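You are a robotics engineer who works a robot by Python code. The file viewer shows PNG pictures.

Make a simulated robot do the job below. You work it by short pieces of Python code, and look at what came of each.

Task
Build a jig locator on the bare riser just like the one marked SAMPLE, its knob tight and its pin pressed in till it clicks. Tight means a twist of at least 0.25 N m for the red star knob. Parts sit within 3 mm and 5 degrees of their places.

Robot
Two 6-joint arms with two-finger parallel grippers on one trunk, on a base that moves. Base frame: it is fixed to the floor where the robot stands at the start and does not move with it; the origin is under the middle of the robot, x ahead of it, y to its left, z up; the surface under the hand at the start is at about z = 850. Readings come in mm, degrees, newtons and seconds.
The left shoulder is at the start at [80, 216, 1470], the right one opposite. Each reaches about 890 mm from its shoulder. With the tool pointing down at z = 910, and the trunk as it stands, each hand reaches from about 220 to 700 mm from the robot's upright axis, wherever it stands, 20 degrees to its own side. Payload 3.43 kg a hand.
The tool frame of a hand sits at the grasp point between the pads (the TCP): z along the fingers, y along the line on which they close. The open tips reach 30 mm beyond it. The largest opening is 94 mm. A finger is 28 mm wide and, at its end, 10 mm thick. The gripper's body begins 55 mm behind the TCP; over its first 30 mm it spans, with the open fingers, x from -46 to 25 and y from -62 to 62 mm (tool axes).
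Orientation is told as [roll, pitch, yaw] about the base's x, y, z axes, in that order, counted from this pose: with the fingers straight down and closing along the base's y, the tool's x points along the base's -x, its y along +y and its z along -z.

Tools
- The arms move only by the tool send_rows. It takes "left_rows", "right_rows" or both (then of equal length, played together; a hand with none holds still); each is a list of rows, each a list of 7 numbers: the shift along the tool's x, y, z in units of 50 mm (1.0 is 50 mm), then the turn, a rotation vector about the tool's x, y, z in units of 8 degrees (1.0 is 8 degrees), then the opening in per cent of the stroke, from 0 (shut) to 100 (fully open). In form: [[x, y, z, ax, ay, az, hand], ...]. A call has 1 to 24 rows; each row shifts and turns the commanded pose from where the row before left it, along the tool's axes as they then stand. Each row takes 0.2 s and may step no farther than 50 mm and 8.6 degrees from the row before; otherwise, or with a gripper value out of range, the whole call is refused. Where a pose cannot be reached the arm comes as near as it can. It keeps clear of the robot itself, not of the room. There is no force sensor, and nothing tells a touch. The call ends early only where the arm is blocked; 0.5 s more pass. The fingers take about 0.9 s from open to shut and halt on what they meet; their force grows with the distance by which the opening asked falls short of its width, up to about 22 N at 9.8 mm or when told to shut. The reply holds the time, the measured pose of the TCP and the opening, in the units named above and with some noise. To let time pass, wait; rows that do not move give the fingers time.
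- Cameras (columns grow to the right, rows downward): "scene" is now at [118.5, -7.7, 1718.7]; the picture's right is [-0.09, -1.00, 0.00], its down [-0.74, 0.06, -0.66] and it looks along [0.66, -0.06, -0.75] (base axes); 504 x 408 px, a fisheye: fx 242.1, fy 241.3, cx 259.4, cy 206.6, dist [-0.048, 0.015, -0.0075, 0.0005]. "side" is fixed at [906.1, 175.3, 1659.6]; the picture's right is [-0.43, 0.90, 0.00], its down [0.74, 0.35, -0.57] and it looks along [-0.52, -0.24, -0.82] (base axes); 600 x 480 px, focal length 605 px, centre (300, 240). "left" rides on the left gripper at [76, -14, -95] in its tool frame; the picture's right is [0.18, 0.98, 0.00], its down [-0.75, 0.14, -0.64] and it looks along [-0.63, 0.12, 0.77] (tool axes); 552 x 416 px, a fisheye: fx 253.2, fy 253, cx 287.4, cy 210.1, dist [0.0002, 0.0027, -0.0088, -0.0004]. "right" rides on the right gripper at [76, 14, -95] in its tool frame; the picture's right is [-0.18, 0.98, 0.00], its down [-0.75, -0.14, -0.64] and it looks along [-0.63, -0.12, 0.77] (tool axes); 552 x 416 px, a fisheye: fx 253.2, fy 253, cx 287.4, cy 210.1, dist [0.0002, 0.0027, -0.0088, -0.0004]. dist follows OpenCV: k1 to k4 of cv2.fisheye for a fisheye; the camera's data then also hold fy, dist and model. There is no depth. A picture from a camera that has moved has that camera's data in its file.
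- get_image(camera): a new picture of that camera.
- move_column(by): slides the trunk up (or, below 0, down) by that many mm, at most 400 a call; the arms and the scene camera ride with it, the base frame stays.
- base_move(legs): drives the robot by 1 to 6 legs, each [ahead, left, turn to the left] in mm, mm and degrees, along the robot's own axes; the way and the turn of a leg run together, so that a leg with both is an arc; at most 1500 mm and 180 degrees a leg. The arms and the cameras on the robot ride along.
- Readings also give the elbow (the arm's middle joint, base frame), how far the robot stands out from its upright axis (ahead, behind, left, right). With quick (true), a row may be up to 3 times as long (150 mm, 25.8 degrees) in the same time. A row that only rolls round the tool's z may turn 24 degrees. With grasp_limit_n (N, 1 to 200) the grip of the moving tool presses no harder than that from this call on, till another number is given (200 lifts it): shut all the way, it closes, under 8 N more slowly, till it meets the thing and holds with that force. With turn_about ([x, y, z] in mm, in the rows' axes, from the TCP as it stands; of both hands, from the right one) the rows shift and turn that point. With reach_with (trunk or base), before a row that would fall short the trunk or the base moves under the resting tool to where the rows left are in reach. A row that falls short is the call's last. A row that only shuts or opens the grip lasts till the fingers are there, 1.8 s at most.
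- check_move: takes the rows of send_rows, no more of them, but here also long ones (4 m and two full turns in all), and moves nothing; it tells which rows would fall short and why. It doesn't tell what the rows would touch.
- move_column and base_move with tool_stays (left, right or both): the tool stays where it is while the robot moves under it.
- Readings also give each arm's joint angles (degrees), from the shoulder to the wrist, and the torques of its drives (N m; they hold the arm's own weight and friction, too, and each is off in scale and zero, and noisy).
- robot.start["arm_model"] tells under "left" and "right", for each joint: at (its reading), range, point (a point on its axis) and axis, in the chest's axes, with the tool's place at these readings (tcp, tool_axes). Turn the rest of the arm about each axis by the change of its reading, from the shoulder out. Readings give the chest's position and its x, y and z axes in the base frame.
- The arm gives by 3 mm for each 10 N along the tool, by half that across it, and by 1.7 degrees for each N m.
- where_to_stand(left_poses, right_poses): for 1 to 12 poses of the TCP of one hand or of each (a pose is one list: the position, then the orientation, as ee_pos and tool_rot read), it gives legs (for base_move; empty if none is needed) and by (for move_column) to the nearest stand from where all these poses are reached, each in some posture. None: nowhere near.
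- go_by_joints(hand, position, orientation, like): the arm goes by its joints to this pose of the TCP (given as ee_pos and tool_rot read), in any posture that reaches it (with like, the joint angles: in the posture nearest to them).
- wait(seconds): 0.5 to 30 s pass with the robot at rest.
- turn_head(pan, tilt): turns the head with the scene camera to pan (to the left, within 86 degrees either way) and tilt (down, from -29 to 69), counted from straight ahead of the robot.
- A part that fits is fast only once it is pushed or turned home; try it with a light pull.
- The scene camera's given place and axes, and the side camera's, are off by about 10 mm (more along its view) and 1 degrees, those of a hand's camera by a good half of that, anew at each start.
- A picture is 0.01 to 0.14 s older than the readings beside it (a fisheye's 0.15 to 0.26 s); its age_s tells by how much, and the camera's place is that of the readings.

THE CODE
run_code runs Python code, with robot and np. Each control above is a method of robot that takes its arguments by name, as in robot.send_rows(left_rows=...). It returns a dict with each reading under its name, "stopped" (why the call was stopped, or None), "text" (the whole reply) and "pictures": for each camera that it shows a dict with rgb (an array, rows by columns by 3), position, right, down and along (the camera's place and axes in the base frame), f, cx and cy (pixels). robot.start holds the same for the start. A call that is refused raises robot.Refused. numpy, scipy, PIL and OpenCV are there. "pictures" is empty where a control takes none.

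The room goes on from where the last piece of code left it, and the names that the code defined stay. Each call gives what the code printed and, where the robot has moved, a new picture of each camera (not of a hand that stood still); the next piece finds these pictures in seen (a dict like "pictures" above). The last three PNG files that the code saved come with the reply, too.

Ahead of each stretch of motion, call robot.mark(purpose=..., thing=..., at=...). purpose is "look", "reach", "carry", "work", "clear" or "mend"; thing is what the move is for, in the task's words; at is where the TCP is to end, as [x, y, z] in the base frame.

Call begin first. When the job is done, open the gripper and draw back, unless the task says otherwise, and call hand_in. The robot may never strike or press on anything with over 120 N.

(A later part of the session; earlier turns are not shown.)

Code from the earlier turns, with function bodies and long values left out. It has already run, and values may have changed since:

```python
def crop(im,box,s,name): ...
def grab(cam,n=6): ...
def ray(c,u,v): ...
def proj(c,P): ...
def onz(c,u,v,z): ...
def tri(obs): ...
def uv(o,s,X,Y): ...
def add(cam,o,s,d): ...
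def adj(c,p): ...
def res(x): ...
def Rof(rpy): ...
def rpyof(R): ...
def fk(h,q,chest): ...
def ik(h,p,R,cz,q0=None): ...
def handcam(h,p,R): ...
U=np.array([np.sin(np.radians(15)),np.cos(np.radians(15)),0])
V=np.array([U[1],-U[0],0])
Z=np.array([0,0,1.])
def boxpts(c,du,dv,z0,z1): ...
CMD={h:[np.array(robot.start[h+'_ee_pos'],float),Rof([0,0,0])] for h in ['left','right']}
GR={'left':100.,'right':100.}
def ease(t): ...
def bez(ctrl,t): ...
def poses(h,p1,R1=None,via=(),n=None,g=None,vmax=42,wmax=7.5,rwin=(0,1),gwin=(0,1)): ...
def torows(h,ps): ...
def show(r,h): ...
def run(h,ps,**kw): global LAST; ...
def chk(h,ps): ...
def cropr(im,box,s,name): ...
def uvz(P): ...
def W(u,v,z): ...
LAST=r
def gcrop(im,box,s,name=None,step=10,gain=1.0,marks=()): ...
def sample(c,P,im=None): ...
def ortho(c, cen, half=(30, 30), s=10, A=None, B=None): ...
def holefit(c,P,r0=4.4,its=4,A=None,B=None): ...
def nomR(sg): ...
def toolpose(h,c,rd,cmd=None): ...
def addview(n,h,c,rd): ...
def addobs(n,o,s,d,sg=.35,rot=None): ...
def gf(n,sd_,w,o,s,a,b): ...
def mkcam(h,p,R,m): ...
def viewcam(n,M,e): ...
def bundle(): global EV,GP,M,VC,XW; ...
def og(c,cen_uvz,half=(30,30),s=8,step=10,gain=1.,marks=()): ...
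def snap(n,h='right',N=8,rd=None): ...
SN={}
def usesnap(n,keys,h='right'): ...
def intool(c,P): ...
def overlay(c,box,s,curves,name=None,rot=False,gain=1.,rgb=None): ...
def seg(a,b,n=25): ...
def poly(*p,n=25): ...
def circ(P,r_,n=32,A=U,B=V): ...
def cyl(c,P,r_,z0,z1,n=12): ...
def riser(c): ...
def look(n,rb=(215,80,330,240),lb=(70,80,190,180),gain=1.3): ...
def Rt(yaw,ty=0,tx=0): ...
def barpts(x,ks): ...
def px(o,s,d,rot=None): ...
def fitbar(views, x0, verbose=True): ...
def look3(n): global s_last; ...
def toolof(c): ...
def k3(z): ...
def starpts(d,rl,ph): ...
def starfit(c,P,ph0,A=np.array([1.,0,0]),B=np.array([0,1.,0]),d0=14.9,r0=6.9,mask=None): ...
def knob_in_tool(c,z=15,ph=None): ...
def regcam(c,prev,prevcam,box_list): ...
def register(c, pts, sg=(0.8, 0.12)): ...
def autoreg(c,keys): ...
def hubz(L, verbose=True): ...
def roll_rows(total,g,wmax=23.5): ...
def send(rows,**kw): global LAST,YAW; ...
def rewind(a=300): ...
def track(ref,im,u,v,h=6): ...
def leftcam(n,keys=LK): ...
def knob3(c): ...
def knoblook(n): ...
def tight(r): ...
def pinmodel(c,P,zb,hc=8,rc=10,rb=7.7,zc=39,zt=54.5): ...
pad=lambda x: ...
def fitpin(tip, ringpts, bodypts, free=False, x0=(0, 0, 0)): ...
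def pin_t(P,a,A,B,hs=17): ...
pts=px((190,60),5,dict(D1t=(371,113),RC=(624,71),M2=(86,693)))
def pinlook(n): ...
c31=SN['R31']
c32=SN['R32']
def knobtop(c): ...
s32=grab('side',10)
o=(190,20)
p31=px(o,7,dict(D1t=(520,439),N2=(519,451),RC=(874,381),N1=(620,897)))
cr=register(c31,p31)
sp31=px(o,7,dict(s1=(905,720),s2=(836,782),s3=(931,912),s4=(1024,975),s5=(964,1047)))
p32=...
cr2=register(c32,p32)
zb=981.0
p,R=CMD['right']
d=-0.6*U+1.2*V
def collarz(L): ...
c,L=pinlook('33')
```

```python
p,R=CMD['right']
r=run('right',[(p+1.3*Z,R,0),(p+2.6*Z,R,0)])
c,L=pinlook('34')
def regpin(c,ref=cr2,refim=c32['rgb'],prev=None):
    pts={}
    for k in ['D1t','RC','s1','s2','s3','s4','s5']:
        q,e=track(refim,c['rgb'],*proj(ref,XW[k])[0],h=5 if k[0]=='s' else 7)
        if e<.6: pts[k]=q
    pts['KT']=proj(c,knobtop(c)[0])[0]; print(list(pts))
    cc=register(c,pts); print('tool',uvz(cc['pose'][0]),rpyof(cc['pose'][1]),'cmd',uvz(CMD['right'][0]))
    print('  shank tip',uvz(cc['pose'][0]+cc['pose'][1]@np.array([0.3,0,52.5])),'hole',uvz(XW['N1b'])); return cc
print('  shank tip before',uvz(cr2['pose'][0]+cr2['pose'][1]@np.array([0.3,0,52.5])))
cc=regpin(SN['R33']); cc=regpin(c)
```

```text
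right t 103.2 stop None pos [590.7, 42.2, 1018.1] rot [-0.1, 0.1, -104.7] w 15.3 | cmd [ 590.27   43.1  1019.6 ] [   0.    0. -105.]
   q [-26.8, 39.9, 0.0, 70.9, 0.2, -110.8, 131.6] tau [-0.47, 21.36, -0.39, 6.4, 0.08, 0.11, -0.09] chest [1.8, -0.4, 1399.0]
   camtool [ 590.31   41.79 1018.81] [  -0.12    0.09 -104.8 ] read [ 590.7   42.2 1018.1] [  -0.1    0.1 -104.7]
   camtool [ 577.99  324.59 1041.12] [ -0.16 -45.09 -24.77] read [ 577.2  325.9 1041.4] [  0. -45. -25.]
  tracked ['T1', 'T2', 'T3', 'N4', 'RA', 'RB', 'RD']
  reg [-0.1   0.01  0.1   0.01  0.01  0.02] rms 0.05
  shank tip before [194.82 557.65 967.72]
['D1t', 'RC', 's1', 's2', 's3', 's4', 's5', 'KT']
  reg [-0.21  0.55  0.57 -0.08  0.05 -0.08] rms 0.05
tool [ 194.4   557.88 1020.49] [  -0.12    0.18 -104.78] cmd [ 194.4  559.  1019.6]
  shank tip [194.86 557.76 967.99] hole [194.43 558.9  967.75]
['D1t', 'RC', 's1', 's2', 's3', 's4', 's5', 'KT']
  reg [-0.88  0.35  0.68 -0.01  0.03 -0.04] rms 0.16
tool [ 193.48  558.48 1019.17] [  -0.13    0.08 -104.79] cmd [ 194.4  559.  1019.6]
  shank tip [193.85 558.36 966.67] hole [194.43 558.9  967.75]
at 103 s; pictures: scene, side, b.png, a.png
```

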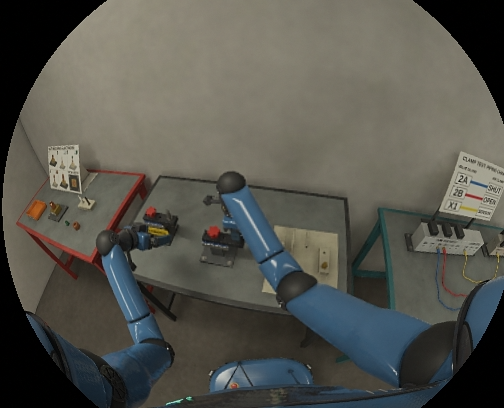

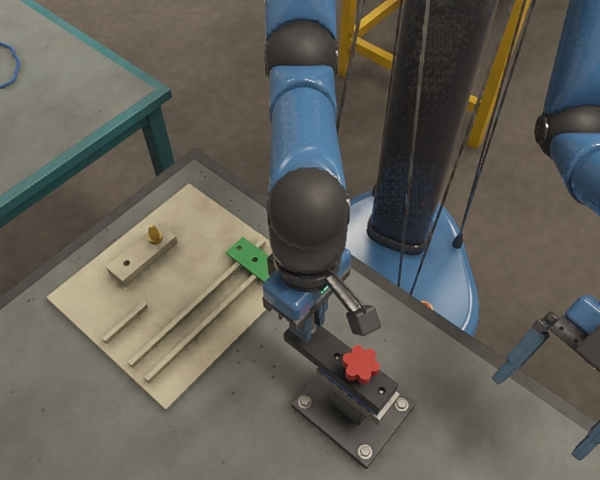

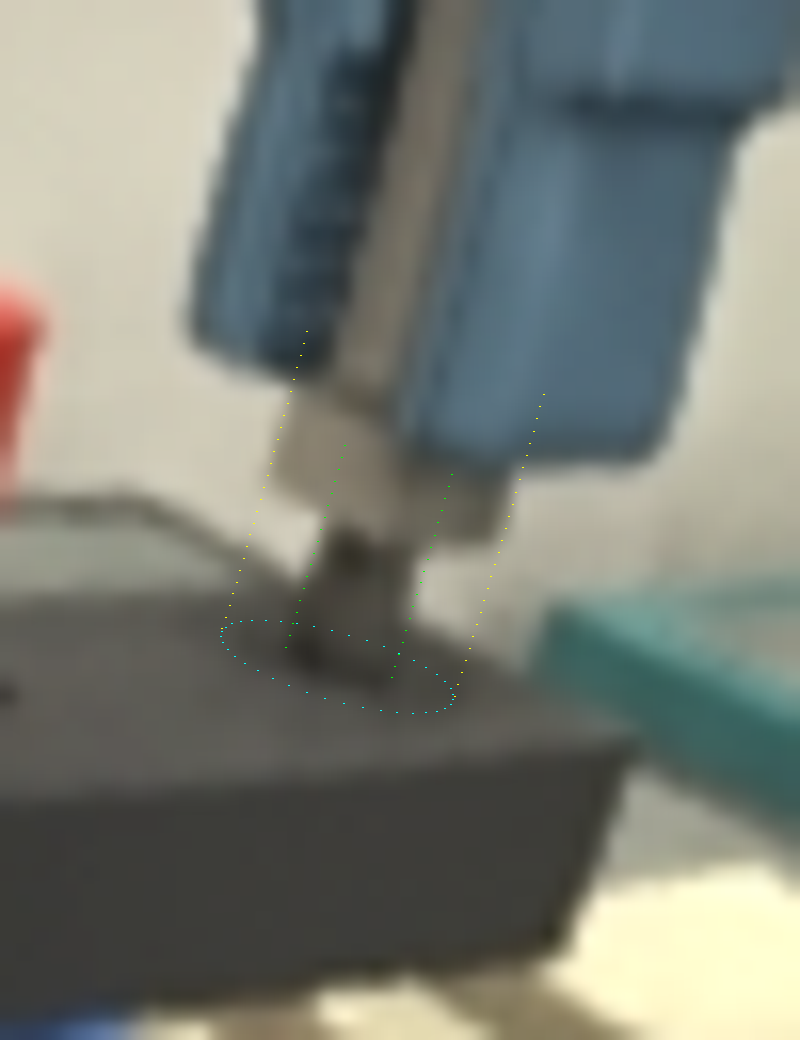

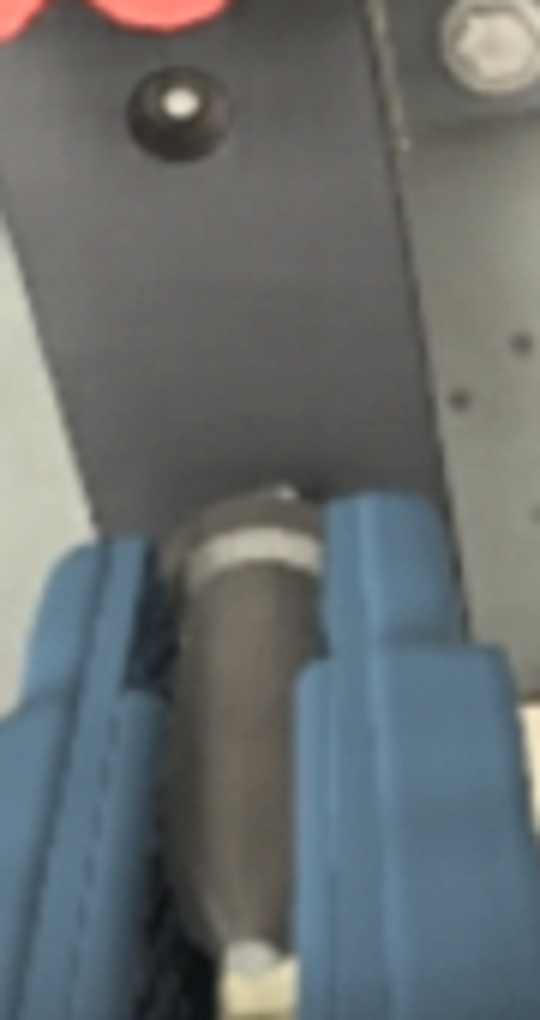

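```python
p,R=CMD['right']
q=p+0.2*U+0.2*V
robot.mark(purpose='work',thing='long steel pin',at=list(W(194.4,559,1006)))
r=run('right',[(q-z*Z,R,0) for z in (1.5,3.5,5.5,7.5)])
c,L=pinlook('35'); cc=regpin(c)
```

```text
right t 104.3 stop None pos [590.0, 41.6, 1014.8] rot [-0.2, 0.0, -104.7] w 15.3 | cmd [ 590.51   43.24 1012.1 ] [   0.    0. -105.]
   q [-26.7, 40.0, 0.0, 69.9, 0.2, -110.0, 131.4] tau [-0.49, 19.14, -0.13, 5.61, 0.09, 0.62, -0.14] chest [-0.6, -0.3, 1400.3]
   camtool [ 590.     40.97 1014.69] [  -0.2     0.04 -104.84] read [ 590.    41.6 1014.8] [  -0.2    0.  -104.7]
   camtool [ 575.2   325.35 1041.13] [  0.03 -45.17 -24.93] read [ 576.   326.3 1040.9] [ -0.1 -45.1 -24.9]
  tracked ['T1', 'N4', 'RA', 'RB', 'RD']
  reg [-0.52 -0.83  0.44  0.03 -0.03 -0.02] rms 0.09
['D1t', 'RC', 's1', 's2', 's3', 's4', 's5', 'KT']
  reg [-0.04  0.49  1.09 -0.1  -0.06 -0.03] rms 0.2
tool [ 192.92  559.15 1015.92] [  -0.11   -0.06 -104.8 ] cmd [ 194.6  559.2 1012.1]
  shank tip [193.16 559.05 963.42] hole [194.43 558.9  967.75]
at 104 s; pictures: scene, right, side, b.png, a.png
```

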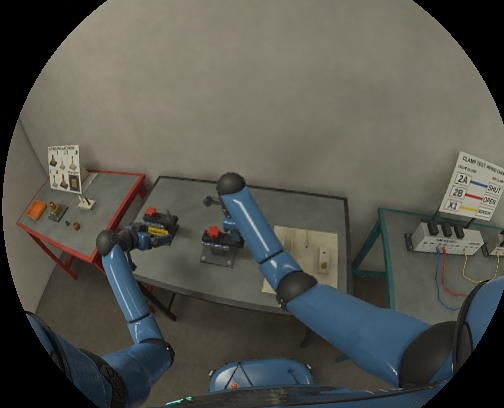

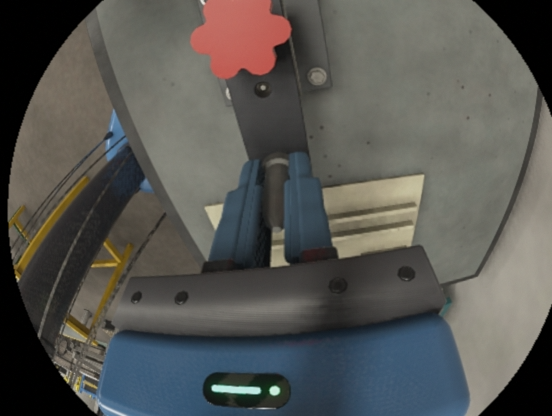

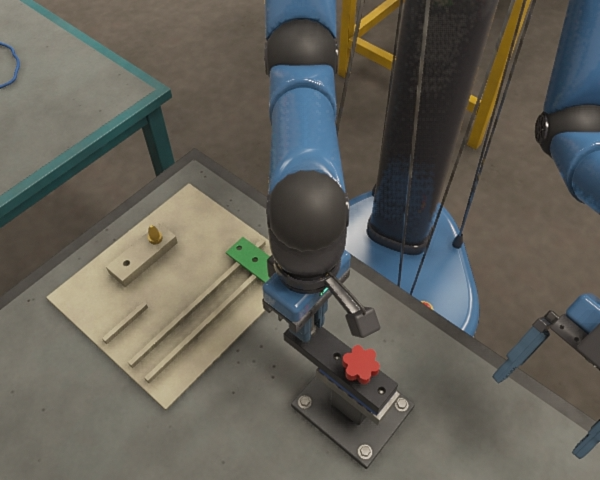

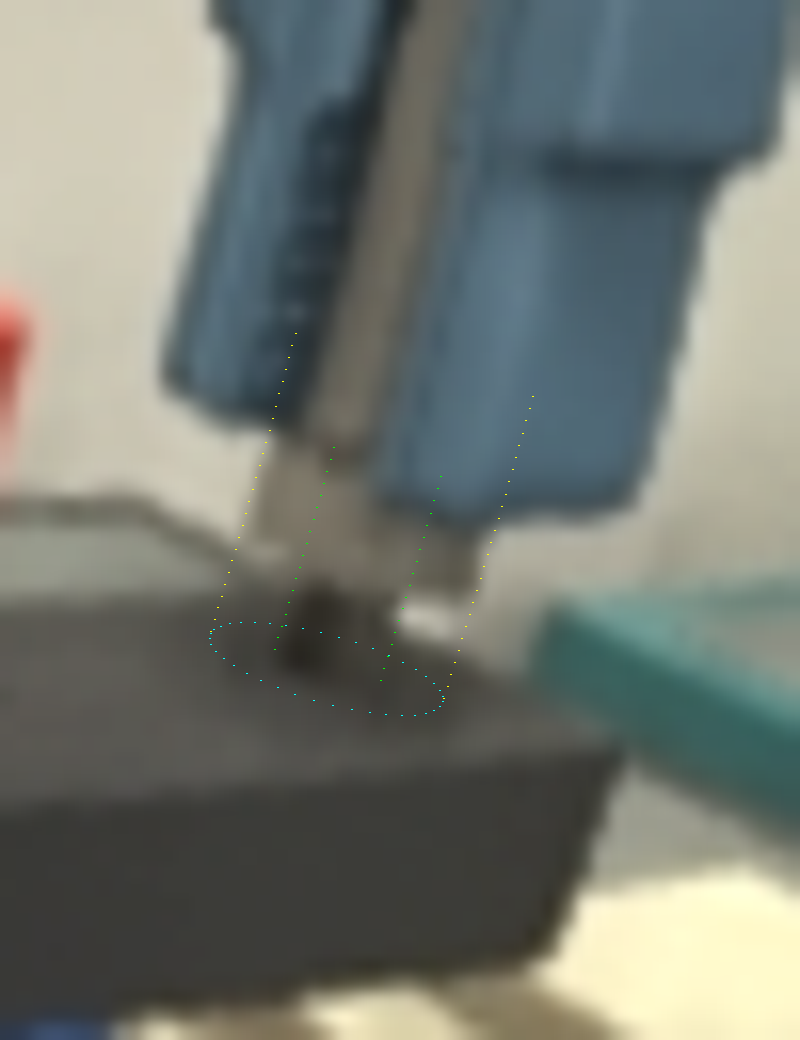

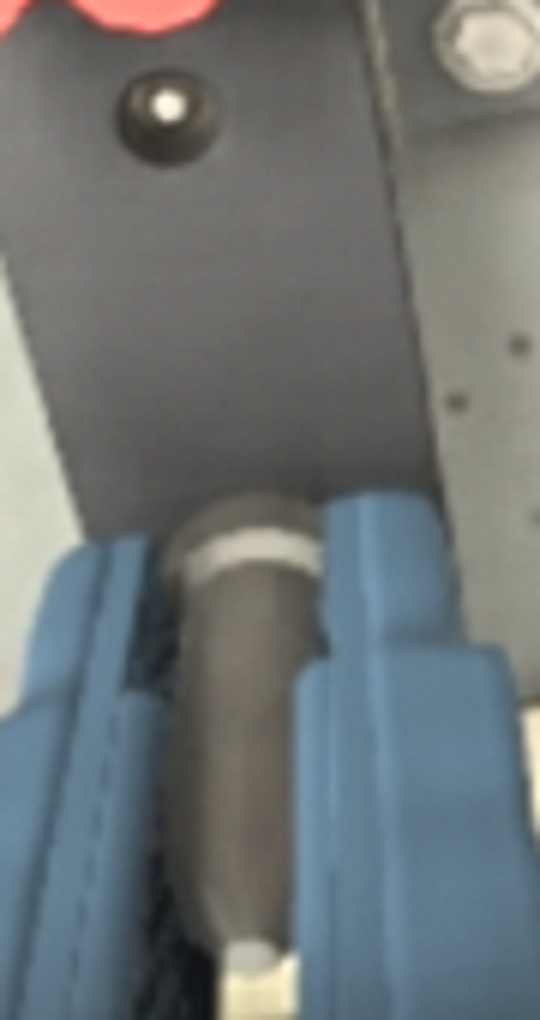

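```python
p,R=CMD['right']
q=p-1.0*U
r=run('right',[(q-z*Z,R,0) for z in (1.5,3.5,5.5,7.5,9)])
c,L=pinlook('36'); cc=regpin(c,cc,SN['R35']['rgb'])
```

```text
right t 105.5 stop None pos [588.5, 40.6, 1010.7] rot [0.0, 0.1, -104.7] w 15.3 | cmd [ 590.25   42.27 1003.1 ] [   0.    0. -105.]
   q [-26.7, 39.8, 0.0, 69.4, 0.2, -109.1, 131.4] tau [-0.18, 14.34, -0.21, 2.96, 0.15, 1.05, -0.14] chest [-2.9, -0.3, 1399.5]
   camtool [ 589.75   40.71 1009.51] [   0.1     0.12 -104.73] read [ 588.5   40.6 1010.7] [   0.     0.1 -104.7]
   camtool [ 575.34  324.78 1041.51] [ -0.02 -45.17 -24.83] read [ 574.   325.4 1040.5] [  0.  -45.1 -24.9]
  tracked ['T1', 'T2', 'T3', 'N4', 'RA', 'RB', 'RD']
  reg [-1.25 -0.98  1.09  0.08 -0.05 -0.02] rms 0.16
['D1t', 'RC', 's1', 's2', 's3', 's4', 's5', 'KT']
  reg [ 0.54  0.8   0.44 -0.02 -0.03 -0.05] rms 0.11
tool [ 192.66  558.84 1010.55] [   0.09    0.1  -104.76] cmd [ 193.6  559.2 1003.1]
  shank tip [193.05 558.92 958.05] hole [194.43 558.9  967.75]
at 106 s; pictures: scene, right, side, b.png, a.png
```

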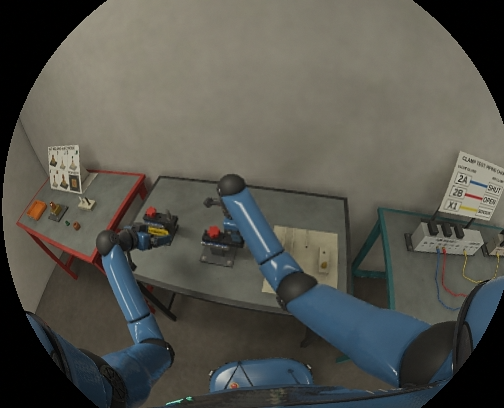

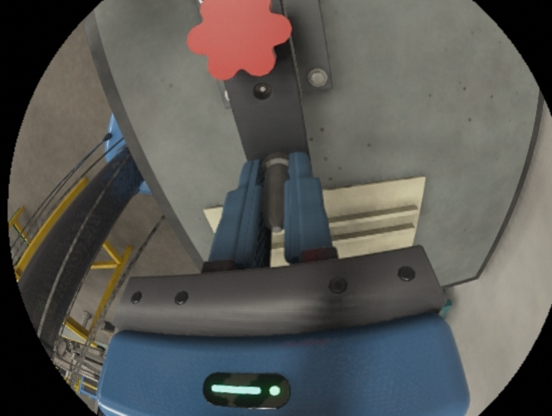

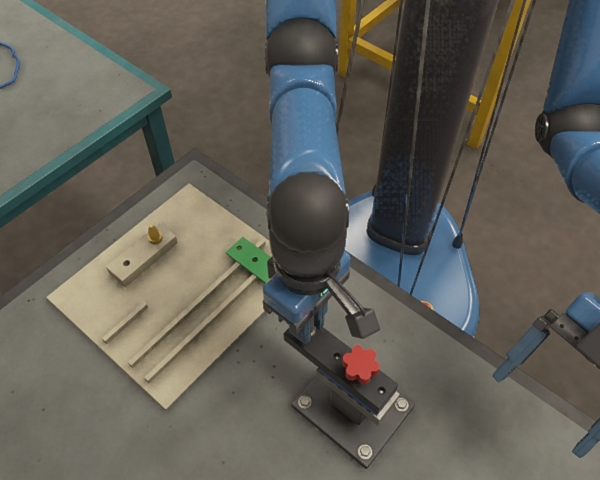

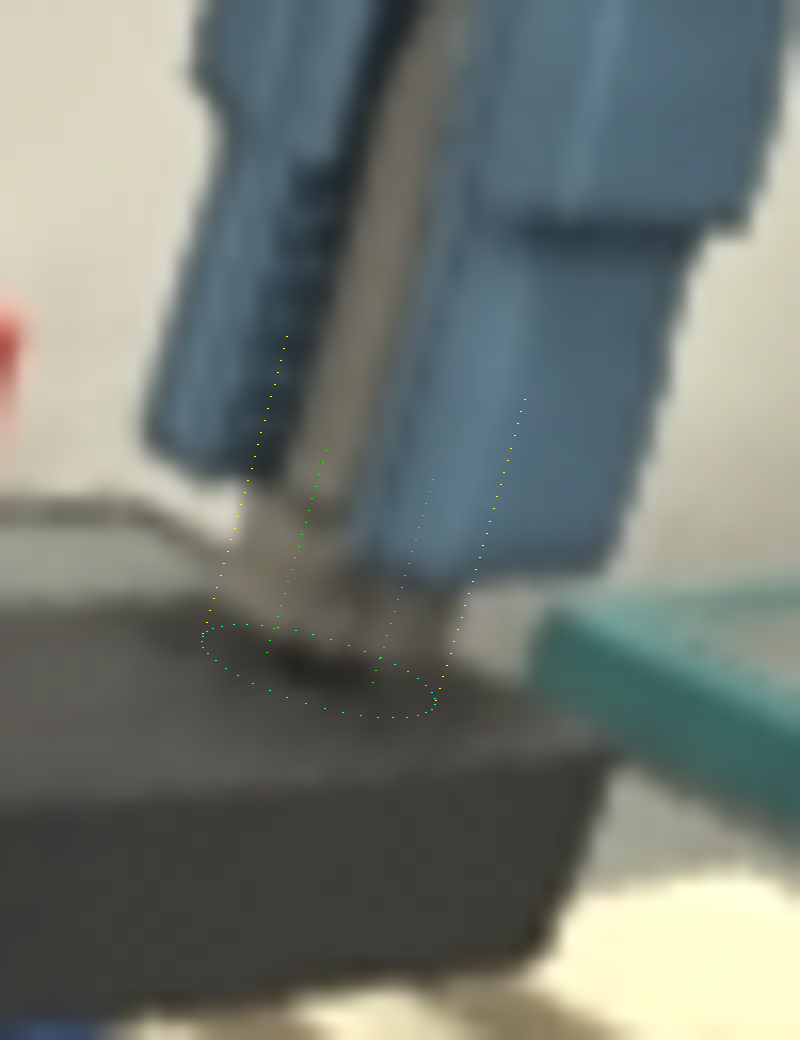

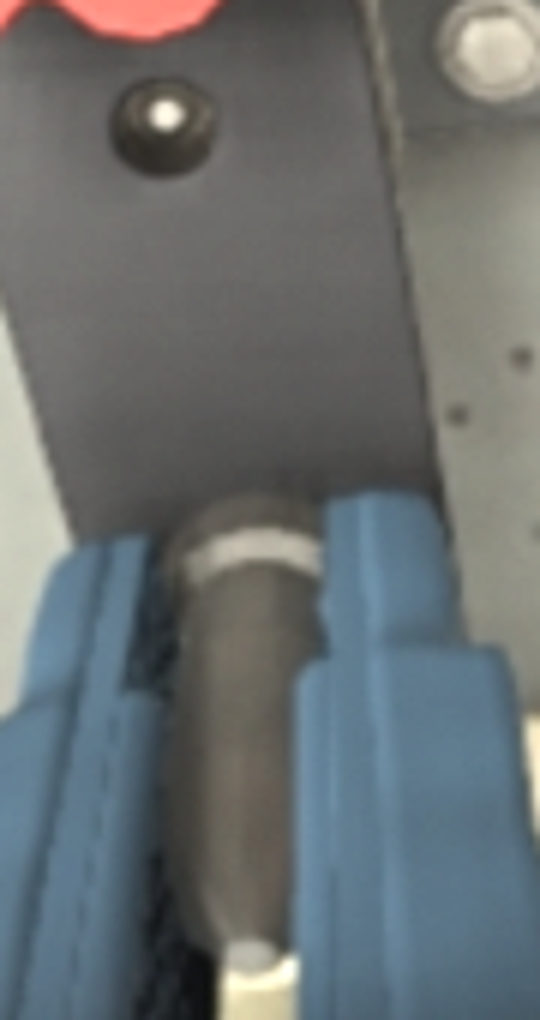

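```python
RAD=np.array([np.cos(np.radians(26.7)),np.sin(np.radians(26.7)),0])
p,R=CMD['right']
r=run('right',[(p-z*Z-RAD*z*0.32,R,0) for z in (2,4,6,8)])
c,L=pinlook('37'); cc=regpin(c,cc,SN['R36']['rgb'])
```

```text
right t 106.5 stop None pos [590.4, 41.7, 1007.1] rot [0.4, 0.5, -104.8] w 15.3 | cmd [587.97  41.12 995.1 ] [   0.    0. -105.]
   q [-26.7, 39.2, 0.0, 69.6, 0.1, -108.3, 131.4] tau [-1.92, 7.03, -0.2, -0.3, 0.41, -0.4, -0.01] chest [-3.1, 0.0, 1399.6]
   camtool [ 588.64   41.47 1005.85] [   0.4     0.34 -104.8 ] read [ 590.4   41.7 1007.1] [   0.4    0.5 -104.8]
   camtool [ 575.15  325.1  1041.66] [ -0.01 -45.19 -24.83] read [ 573.8  325.8 1040.7] [  0.  -45.1 -24.9]
  tracked ['T1', 'T2', 'N4', 'RA', 'RB', 'RD']
  reg [-1.22 -0.6   1.1   0.08 -0.05 -0.03] rms 0.15
['D1t', 'RC', 's1', 's2', 's3', 's4', 's5', 'KT']
  reg [ 0.21 -0.06 -0.23 -0.07  0.14 -0.04] rms 0.11
tool [ 192.58  558.62 1006.42] [   0.28    0.31 -104.84] cmd [191.9  557.29 995.1 ]
  shank tip [193.16 558.88 953.93] hole [194.43 558.9  967.75]
at 107 s; pictures: scene, right, side, b.png, a.png
```

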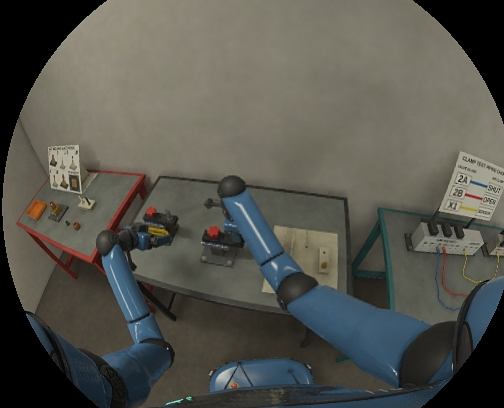

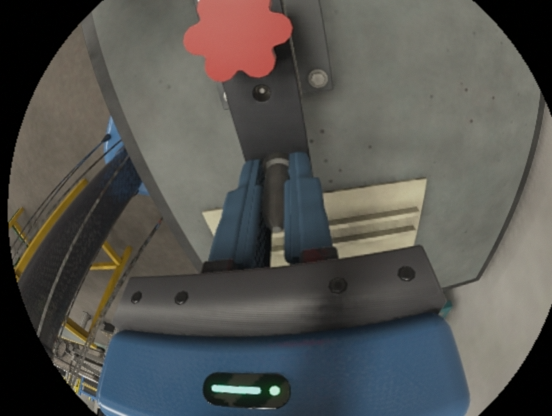

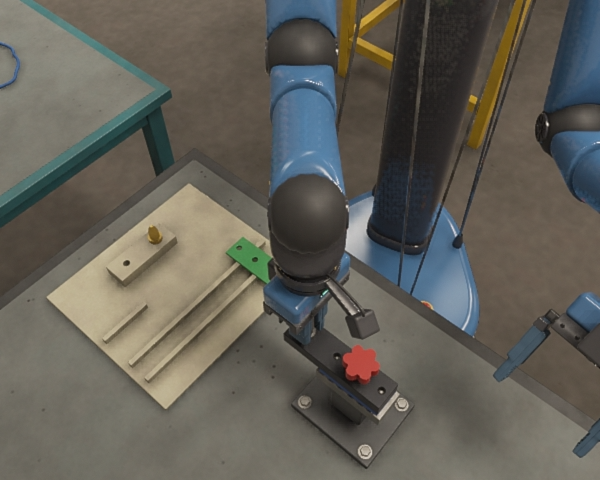

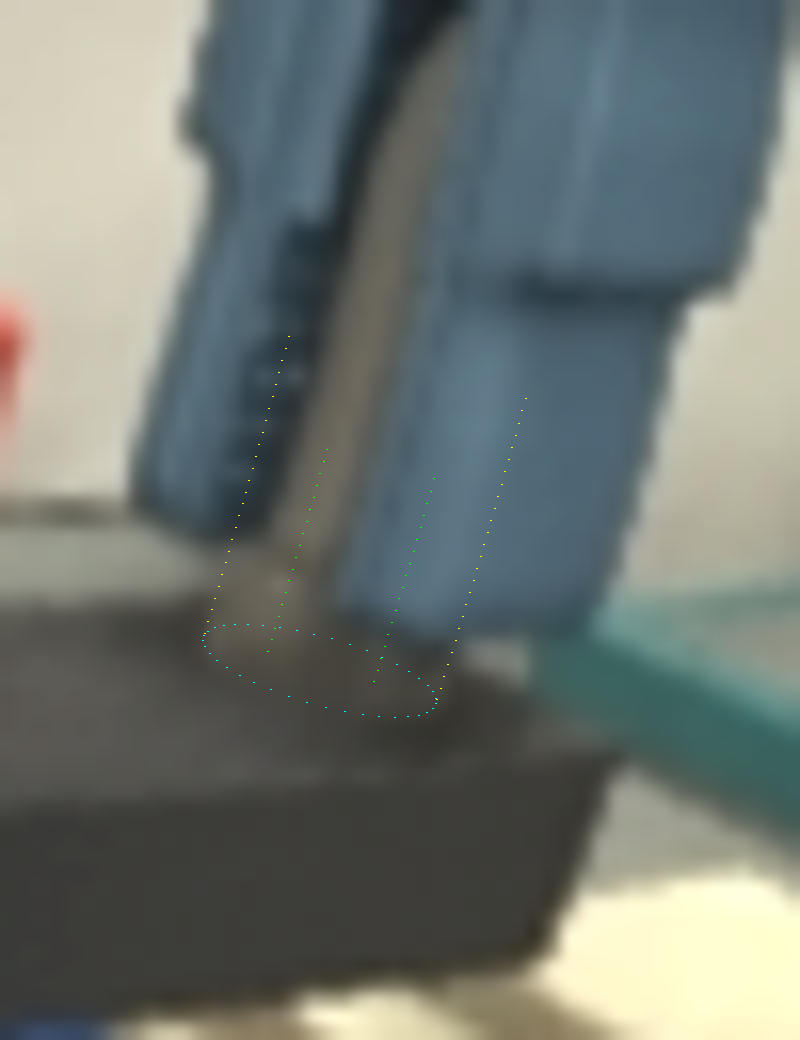

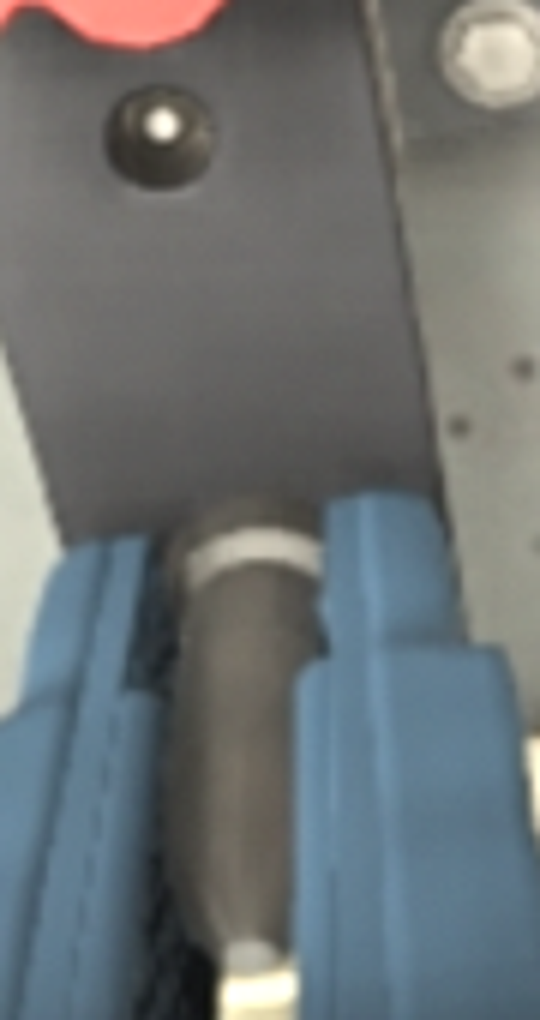

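```python
p,R=CMD['right']
TAN=np.array([-RAD[1],RAD[0],0])
r=run('right',[(p-z*Z-TAN*z*0.2,R,0) for z in (2,4)])
c,L=pinlook('38'); cc=regpin(c,cc,SN['R37']['rgb'])
tip37=track(SN['R37']['rgb'],SN['R38']['rgb'],277,229,h=4); tip31=track(SN['R31']['rgb'],SN['R37']['rgb'],277,229,h=4); print(tip37,tip31)
```

```text
right t 107.1 stop None pos [590.4, 41.7, 1007.0] rot [0.5, 0.6, -104.7] w 15.3 | cmd [588.33  40.41 991.1 ] [   0.    0. -105.]
   q [-26.6, 39.3, 0.0, 69.4, 0.2, -108.1, 131.3] tau [-0.43, 3.47, -0.14, -2.41, 0.25, 0.23, -0.14] chest [-3.9, 0.7, 1400.9]
   camtool [ 588.51   41.53 1005.79] [   0.46    0.46 -104.78] read [ 590.4   41.7 1007. ] [   0.5    0.6 -104.7]
   camtool [ 573.71  326.25 1042.35] [  0.09 -45.22 -24.83] read [ 572.4  326.3 1041.3] [  0.1 -45.1 -24.9]
  tracked ['T1', 'T2', 'T3', 'N4', 'RA', 'RB', 'RD']
  reg [-1.71 -0.73  1.43  0.07 -0.04 -0.03] rms 0.13
['D1t', 'RC', 's1', 's2', 's3', 's4', 's5', 'KT']
  reg [ 0.25 -0.17  0.06 -0.05  0.1  -0.1 ] rms 0.07
tool [ 192.56  558.6  1006.57] [   0.4     0.46 -104.84] cmd [191.3  557.82 991.1 ]
  shank tip [193.28 558.96 954.08] hole [194.43 558.9  967.75]
(array([276.91, 228.98]), np.float32(0.09317458)) (array([276.81, 227.72]), np.float32(0.4793971))
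at 107 s; pictures: scene, side, b.png, a.png
```

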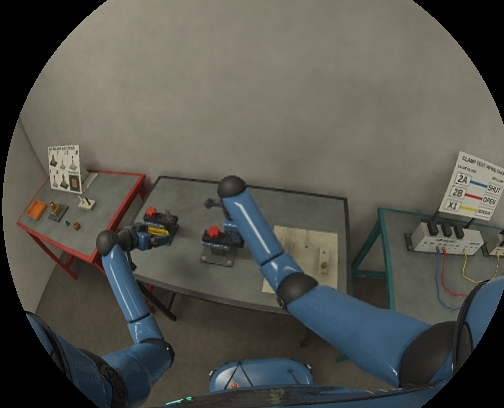

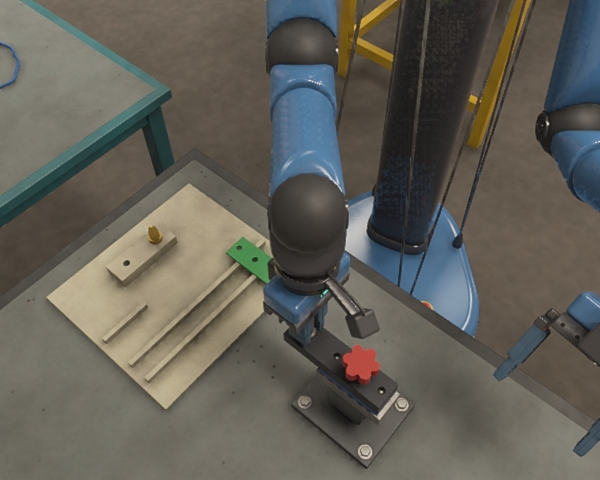

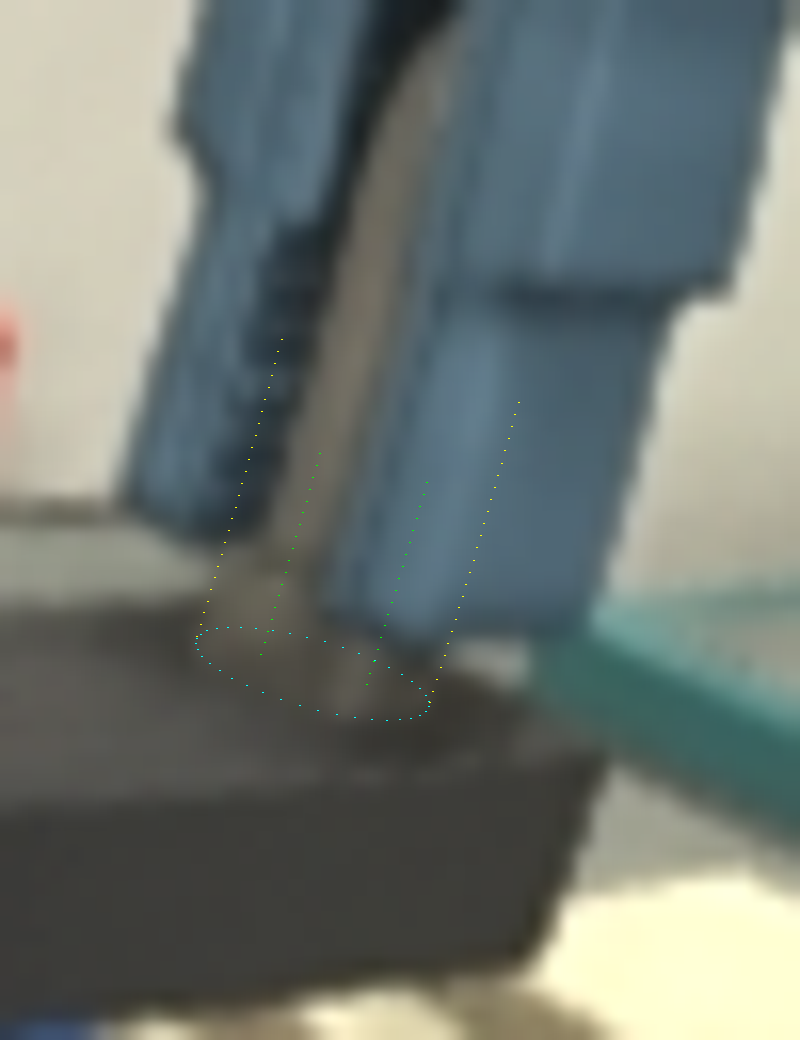

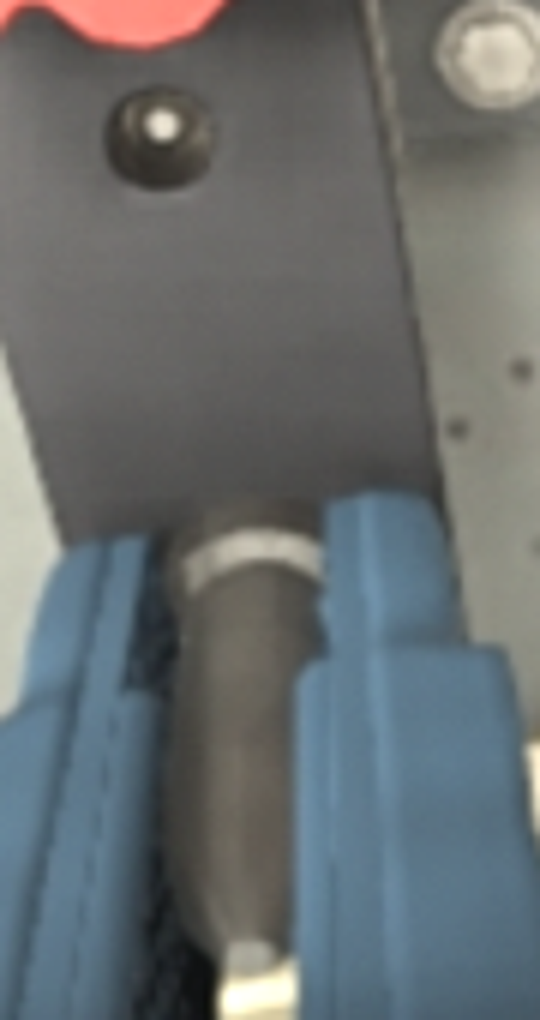

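```python
r=run('right',poses('right',W(193.5,559.1,1009.5),n=5))
c,L=pinlook('39'); cc=regpin(c,cc,SN['R38']['rgb'])
```

```text
right t 108.3 stop None pos [590.6, 41.6, 1005.9] rot [-0.2, 0.2, -104.7] w 15.3 | cmd [ 590.13   42.2  1009.5 ] [   0.    0. -105.]
   q [-26.6, 39.3, 0.0, 69.9, 0.3, -109.1, 131.5] tau [-0.5, 24.41, -0.25, 8.56, -0.14, 0.09, -0.05] chest [-0.3, 1.0, 1399.5]
   camtool [ 590.64   40.37 1006.37] [  -0.14    0.2  -104.78] read [ 590.6   41.6 1005.9] [  -0.2    0.2 -104.7]
   camtool [ 577.32  326.94 1040.26] [ -0.12 -45.01 -24.73] read [ 575.9  325.7 1039.7] [ -0.  -45.  -24.8]
  tracked ['T1', 'T2', 'T3', 'N4', 'RA', 'RB', 'RD']
  reg [-0.18  0.14  0.38  0.02 -0.01  0.02] rms 0.06
['D1t', 'RC', 's1', 's2', 's3', 's4', 's5', 'KT']
  reg [-0.72  0.46  0.21  0.02 -0.02  0.02] rms 0.22
tool [ 192.75  559.13 1006.3 ] [  -0.15    0.23 -104.72] cmd [ 193.5  559.1 1009.5]
  shank tip [193.26 558.99 953.8 ] hole [194.43 558.9  967.75]
at 108 s; pictures: scene, left, side, b.png, a.png
```

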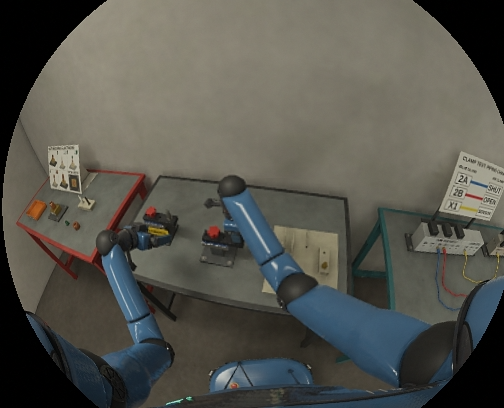

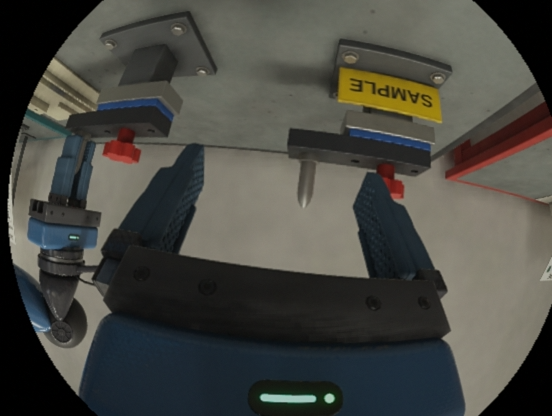

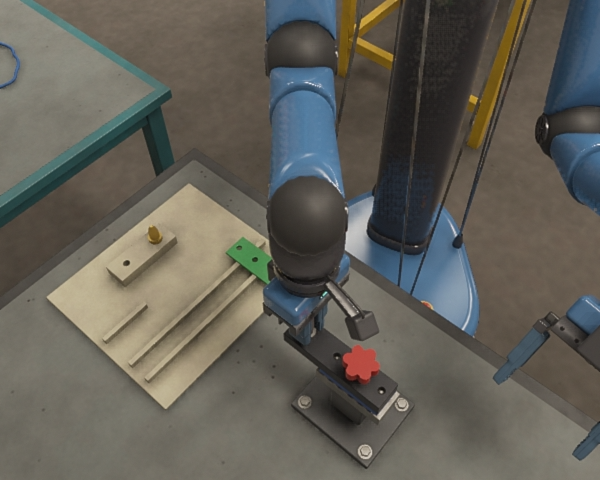

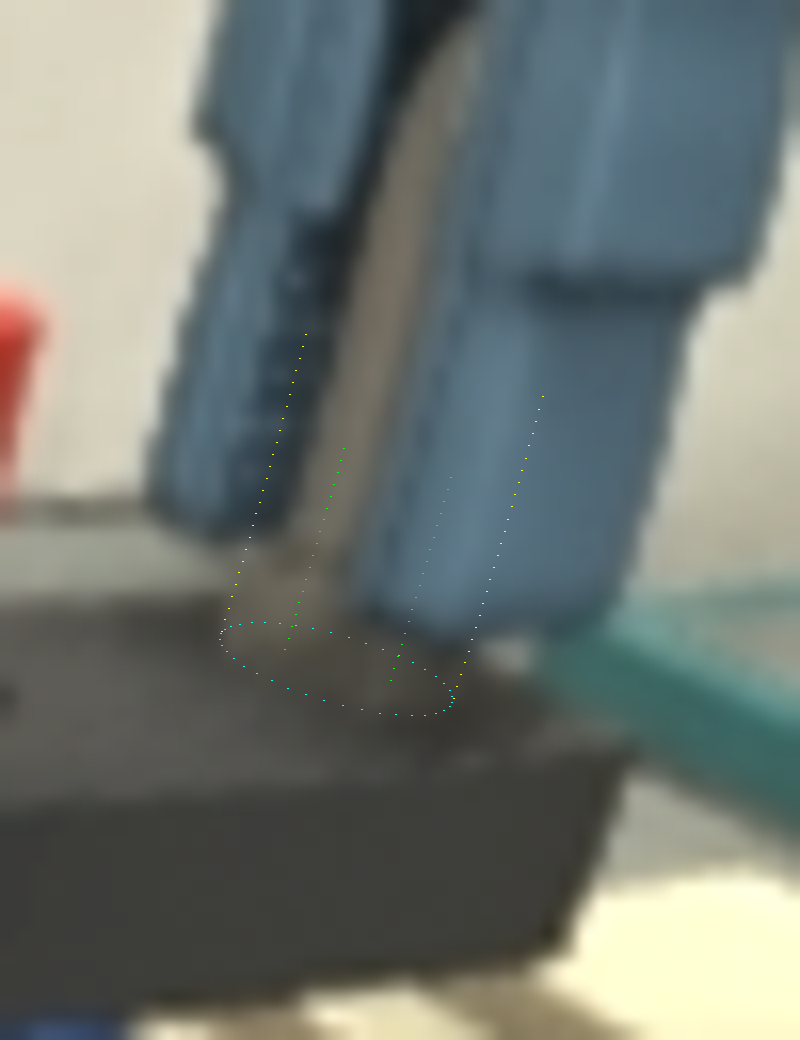

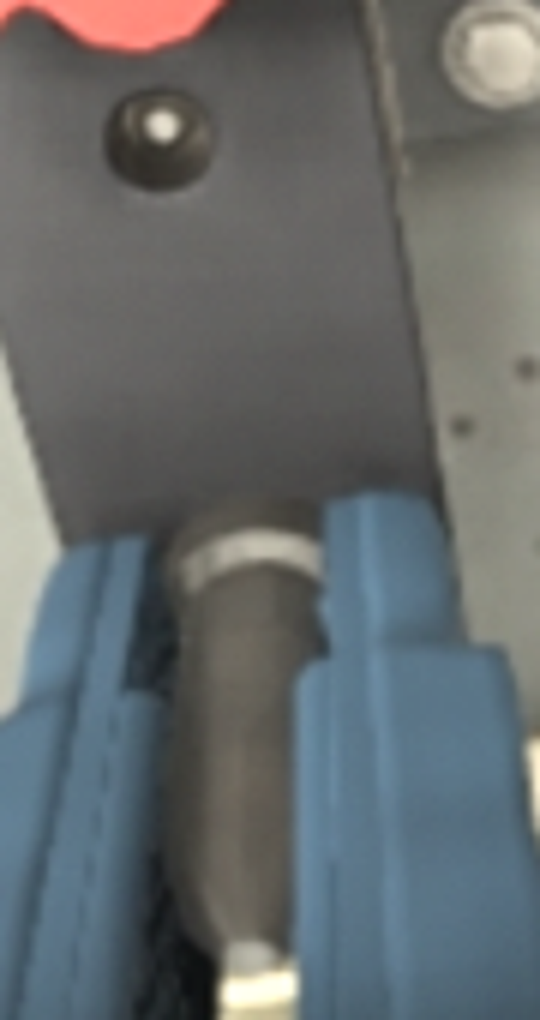

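```python
p,R=CMD['right']
tgt=W(50,615,1000)
ps=poses('right',tgt,via=[W(140,559,1014),W(100,580,1006)],n=8,g=100,gwin=(0,1))
GR['right']=60
q0=LAST['right_joint angles']
print([ik('right',p_,R_,1399.5,q0)[0][5].round(1) for p_,R_,g_ in ps])
robot.mark(purpose='clear',thing='long steel pin',at=list(tgt))
r=run('right',[(p,R,60)]+ps)
l=snap('L40','left'); s40=grab('side',8); sc40=grab('scene',8)
cropr(l['rgb'],(50,0,470,220),3,'a.png')
gcrop(s40['rgb'],(270,285,425,475),5,'b.png',gain=1.3)
gcrop(sc40['rgb'],(135,190,345,305),6,'c.png',gain=1.3)
L=leftcam('L40',['T1','T2','T3','N4','RA','RB','RD']); sdd=dict(VC['side']); sdd['rgb']=s40['rgb']
```

```text
[np.float64(-110.0), np.float64(-111.6), np.float64(-113.1), np.float64(-113.8), np.float64(-113.8), np.float64(-113.3), np.float64(-112.8), np.float64(-112.6)]
right t 111.2 stop None pos [608.0, -110.9, 998.9] rot [-0.1, -0.3, -104.7] w 94.1 | cmd [ 606.99 -110.88 1000.  ] [   0.    0. -105.]
   q [-11.2, 33.5, 0.0, 78.9, -0.1, -112.5, 115.9] tau [-0.72, 19.12, -0.4, 6.39, -0.02, 0.04, -0.06] chest [1.0, 0.5, 1400.8]
   camtool [ 575.82  325.08 1040.45] [  0.   -45.09 -24.85] read [ 575.4  325.2 1039.7] [  0.1 -45.  -24.9]
  tracked ['T1', 'T2', 'T3', 'N4', 'RA', 'RB', 'RD']
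  reg [-0.14 -0.4   0.33  0.04 -0.01  0.03] rms 0.11
at 111 s; pictures: scene, right, side, a.png, b.png, c.png
```

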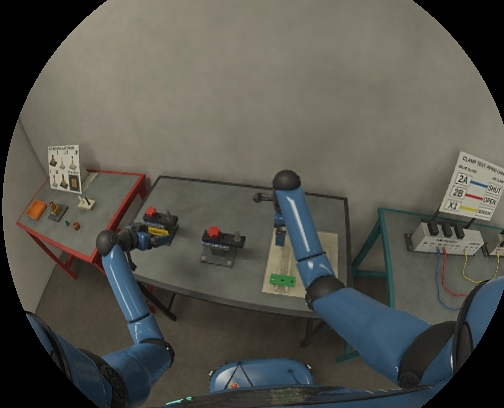

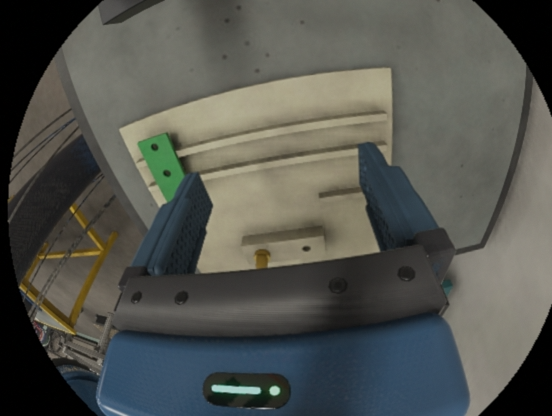

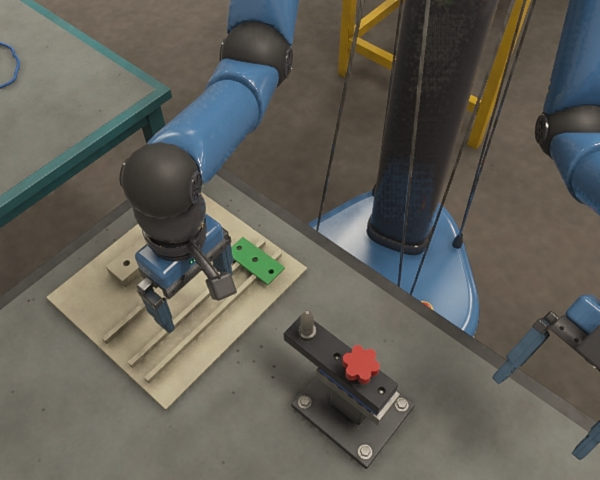

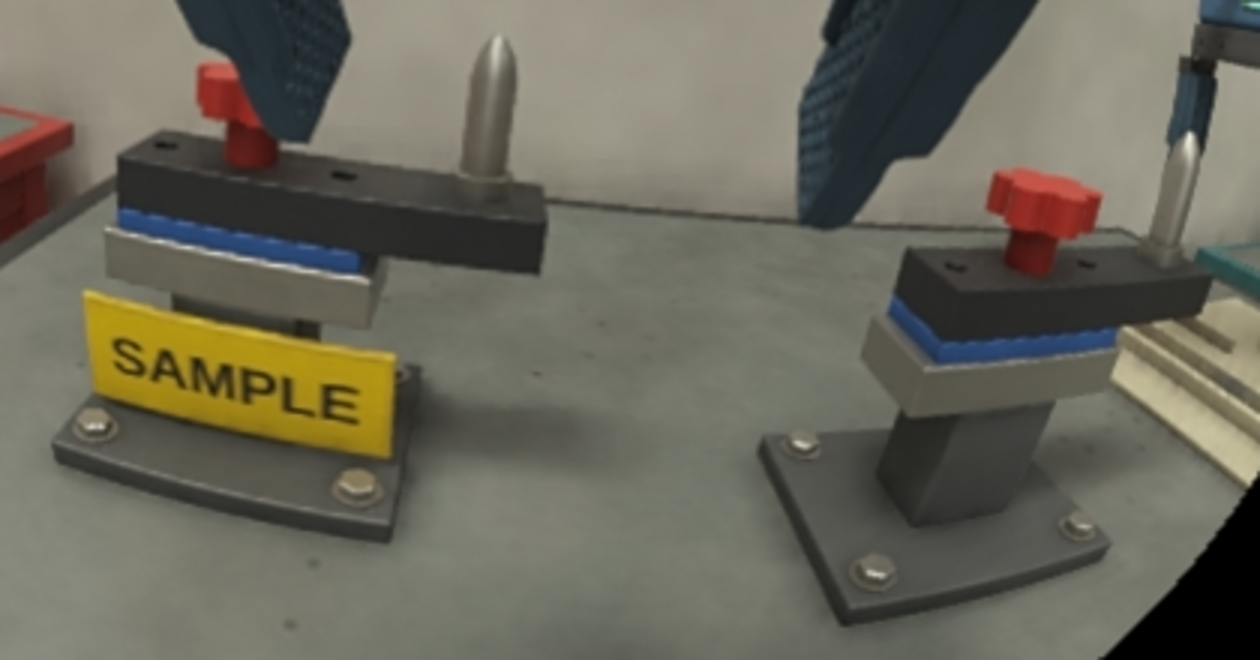

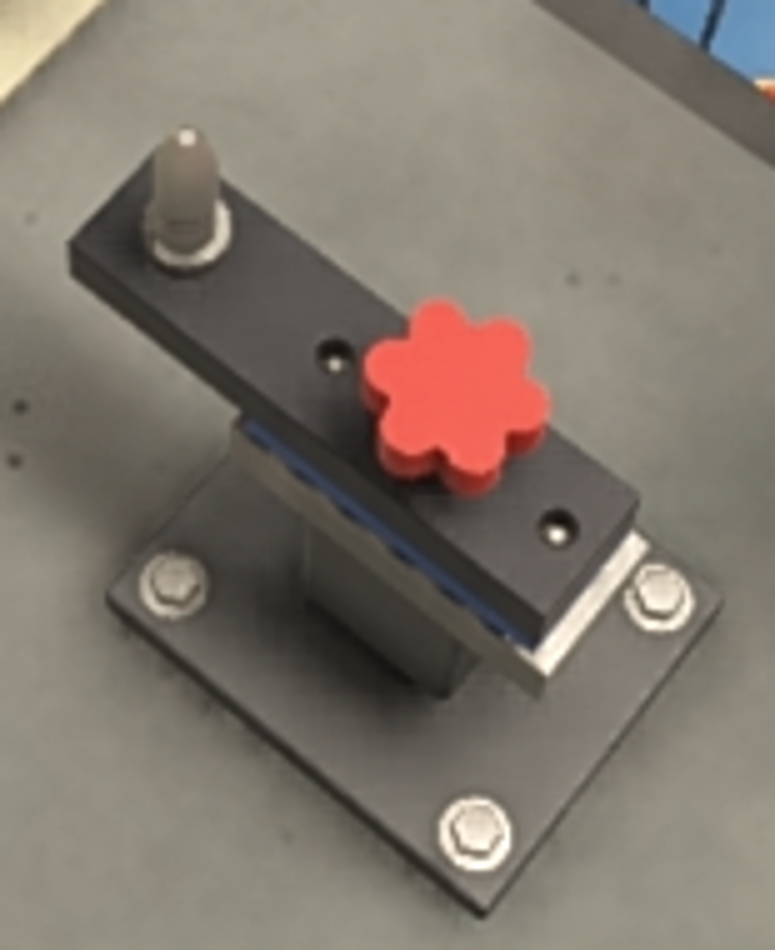

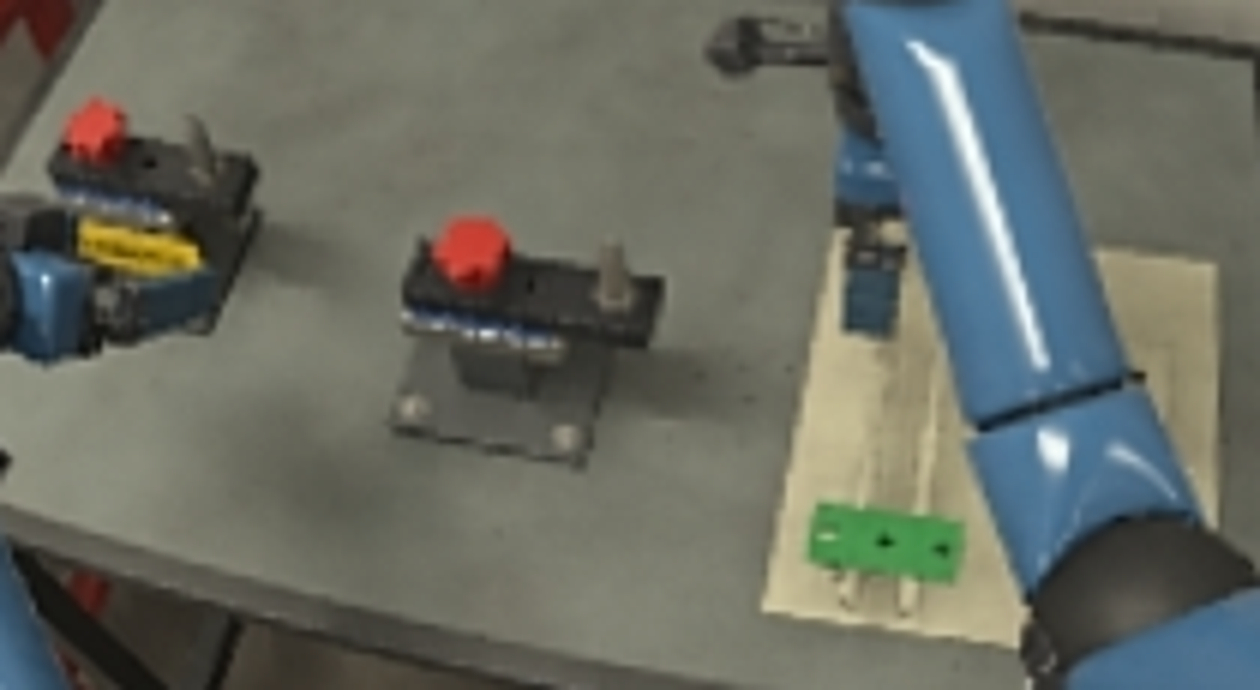

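```python
def rp(a,b): return uv((50,0),3,420*3-1-a,220*3-1-b)
tipb,e=tri([(L,*rp(1190,132)),(sdd,*uv((270,285),5,187,135))]); print('built pin tip',uvz(tipb),e,'above bar',tipb[2]-967.75)
# sample pin tip and base from the left camera's two earlier places plus the present one
l1=VC['L1']; 
def r1(a,b): return uv((285,0),7,165*7-1-a,150*7-1-b)
hs=onz(L,*rp(344,175),967.75); hs2=onz(L,*rp(166,145),967.75); dirn=(hs-hs2)/np.linalg.norm(hs-hs2); base=hs+47.8*dirn
d=ray(L,*rp(499,35)); t=np.linalg.norm((base-L['position'])[:2])/np.linalg.norm(d[:2]); print('sample holes',uvz(hs),uvz(hs2),'sample tip',uvz(L['position']+d*t))
print('knob',[(uvz(a[0]),round(a[1],1)) for a in [starfit(sdd,XW['KT'],-82)]])
for k in ['G1','G2','G3']: print(k,uvz(holefit(sdd,XW[k])[0])-uvz(XW[k]))
```

```text
built pin tip [ 193.8   559.35 1023.23] [array([-0.2,  0.1]), array([-0. ,  0.3])] above bar 55.4761320729707
sample holes [523.39 600.02 967.75] [592.79 600.05 967.75] sample tip [ 474.98  600.01 1023.95]
knob [(array([ 276.12,  558.94, 1000.3 ]), np.float64(-82.1))]
G1 [0.02 0.02 0.  ]
G2 [0.06 0.04 0.  ]
G3 [-0.   -0.03  0.  ]
at 111 s; pictures: none, as the robot has not moved
```

Request:
hand_in()

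```text
Handed in.
```

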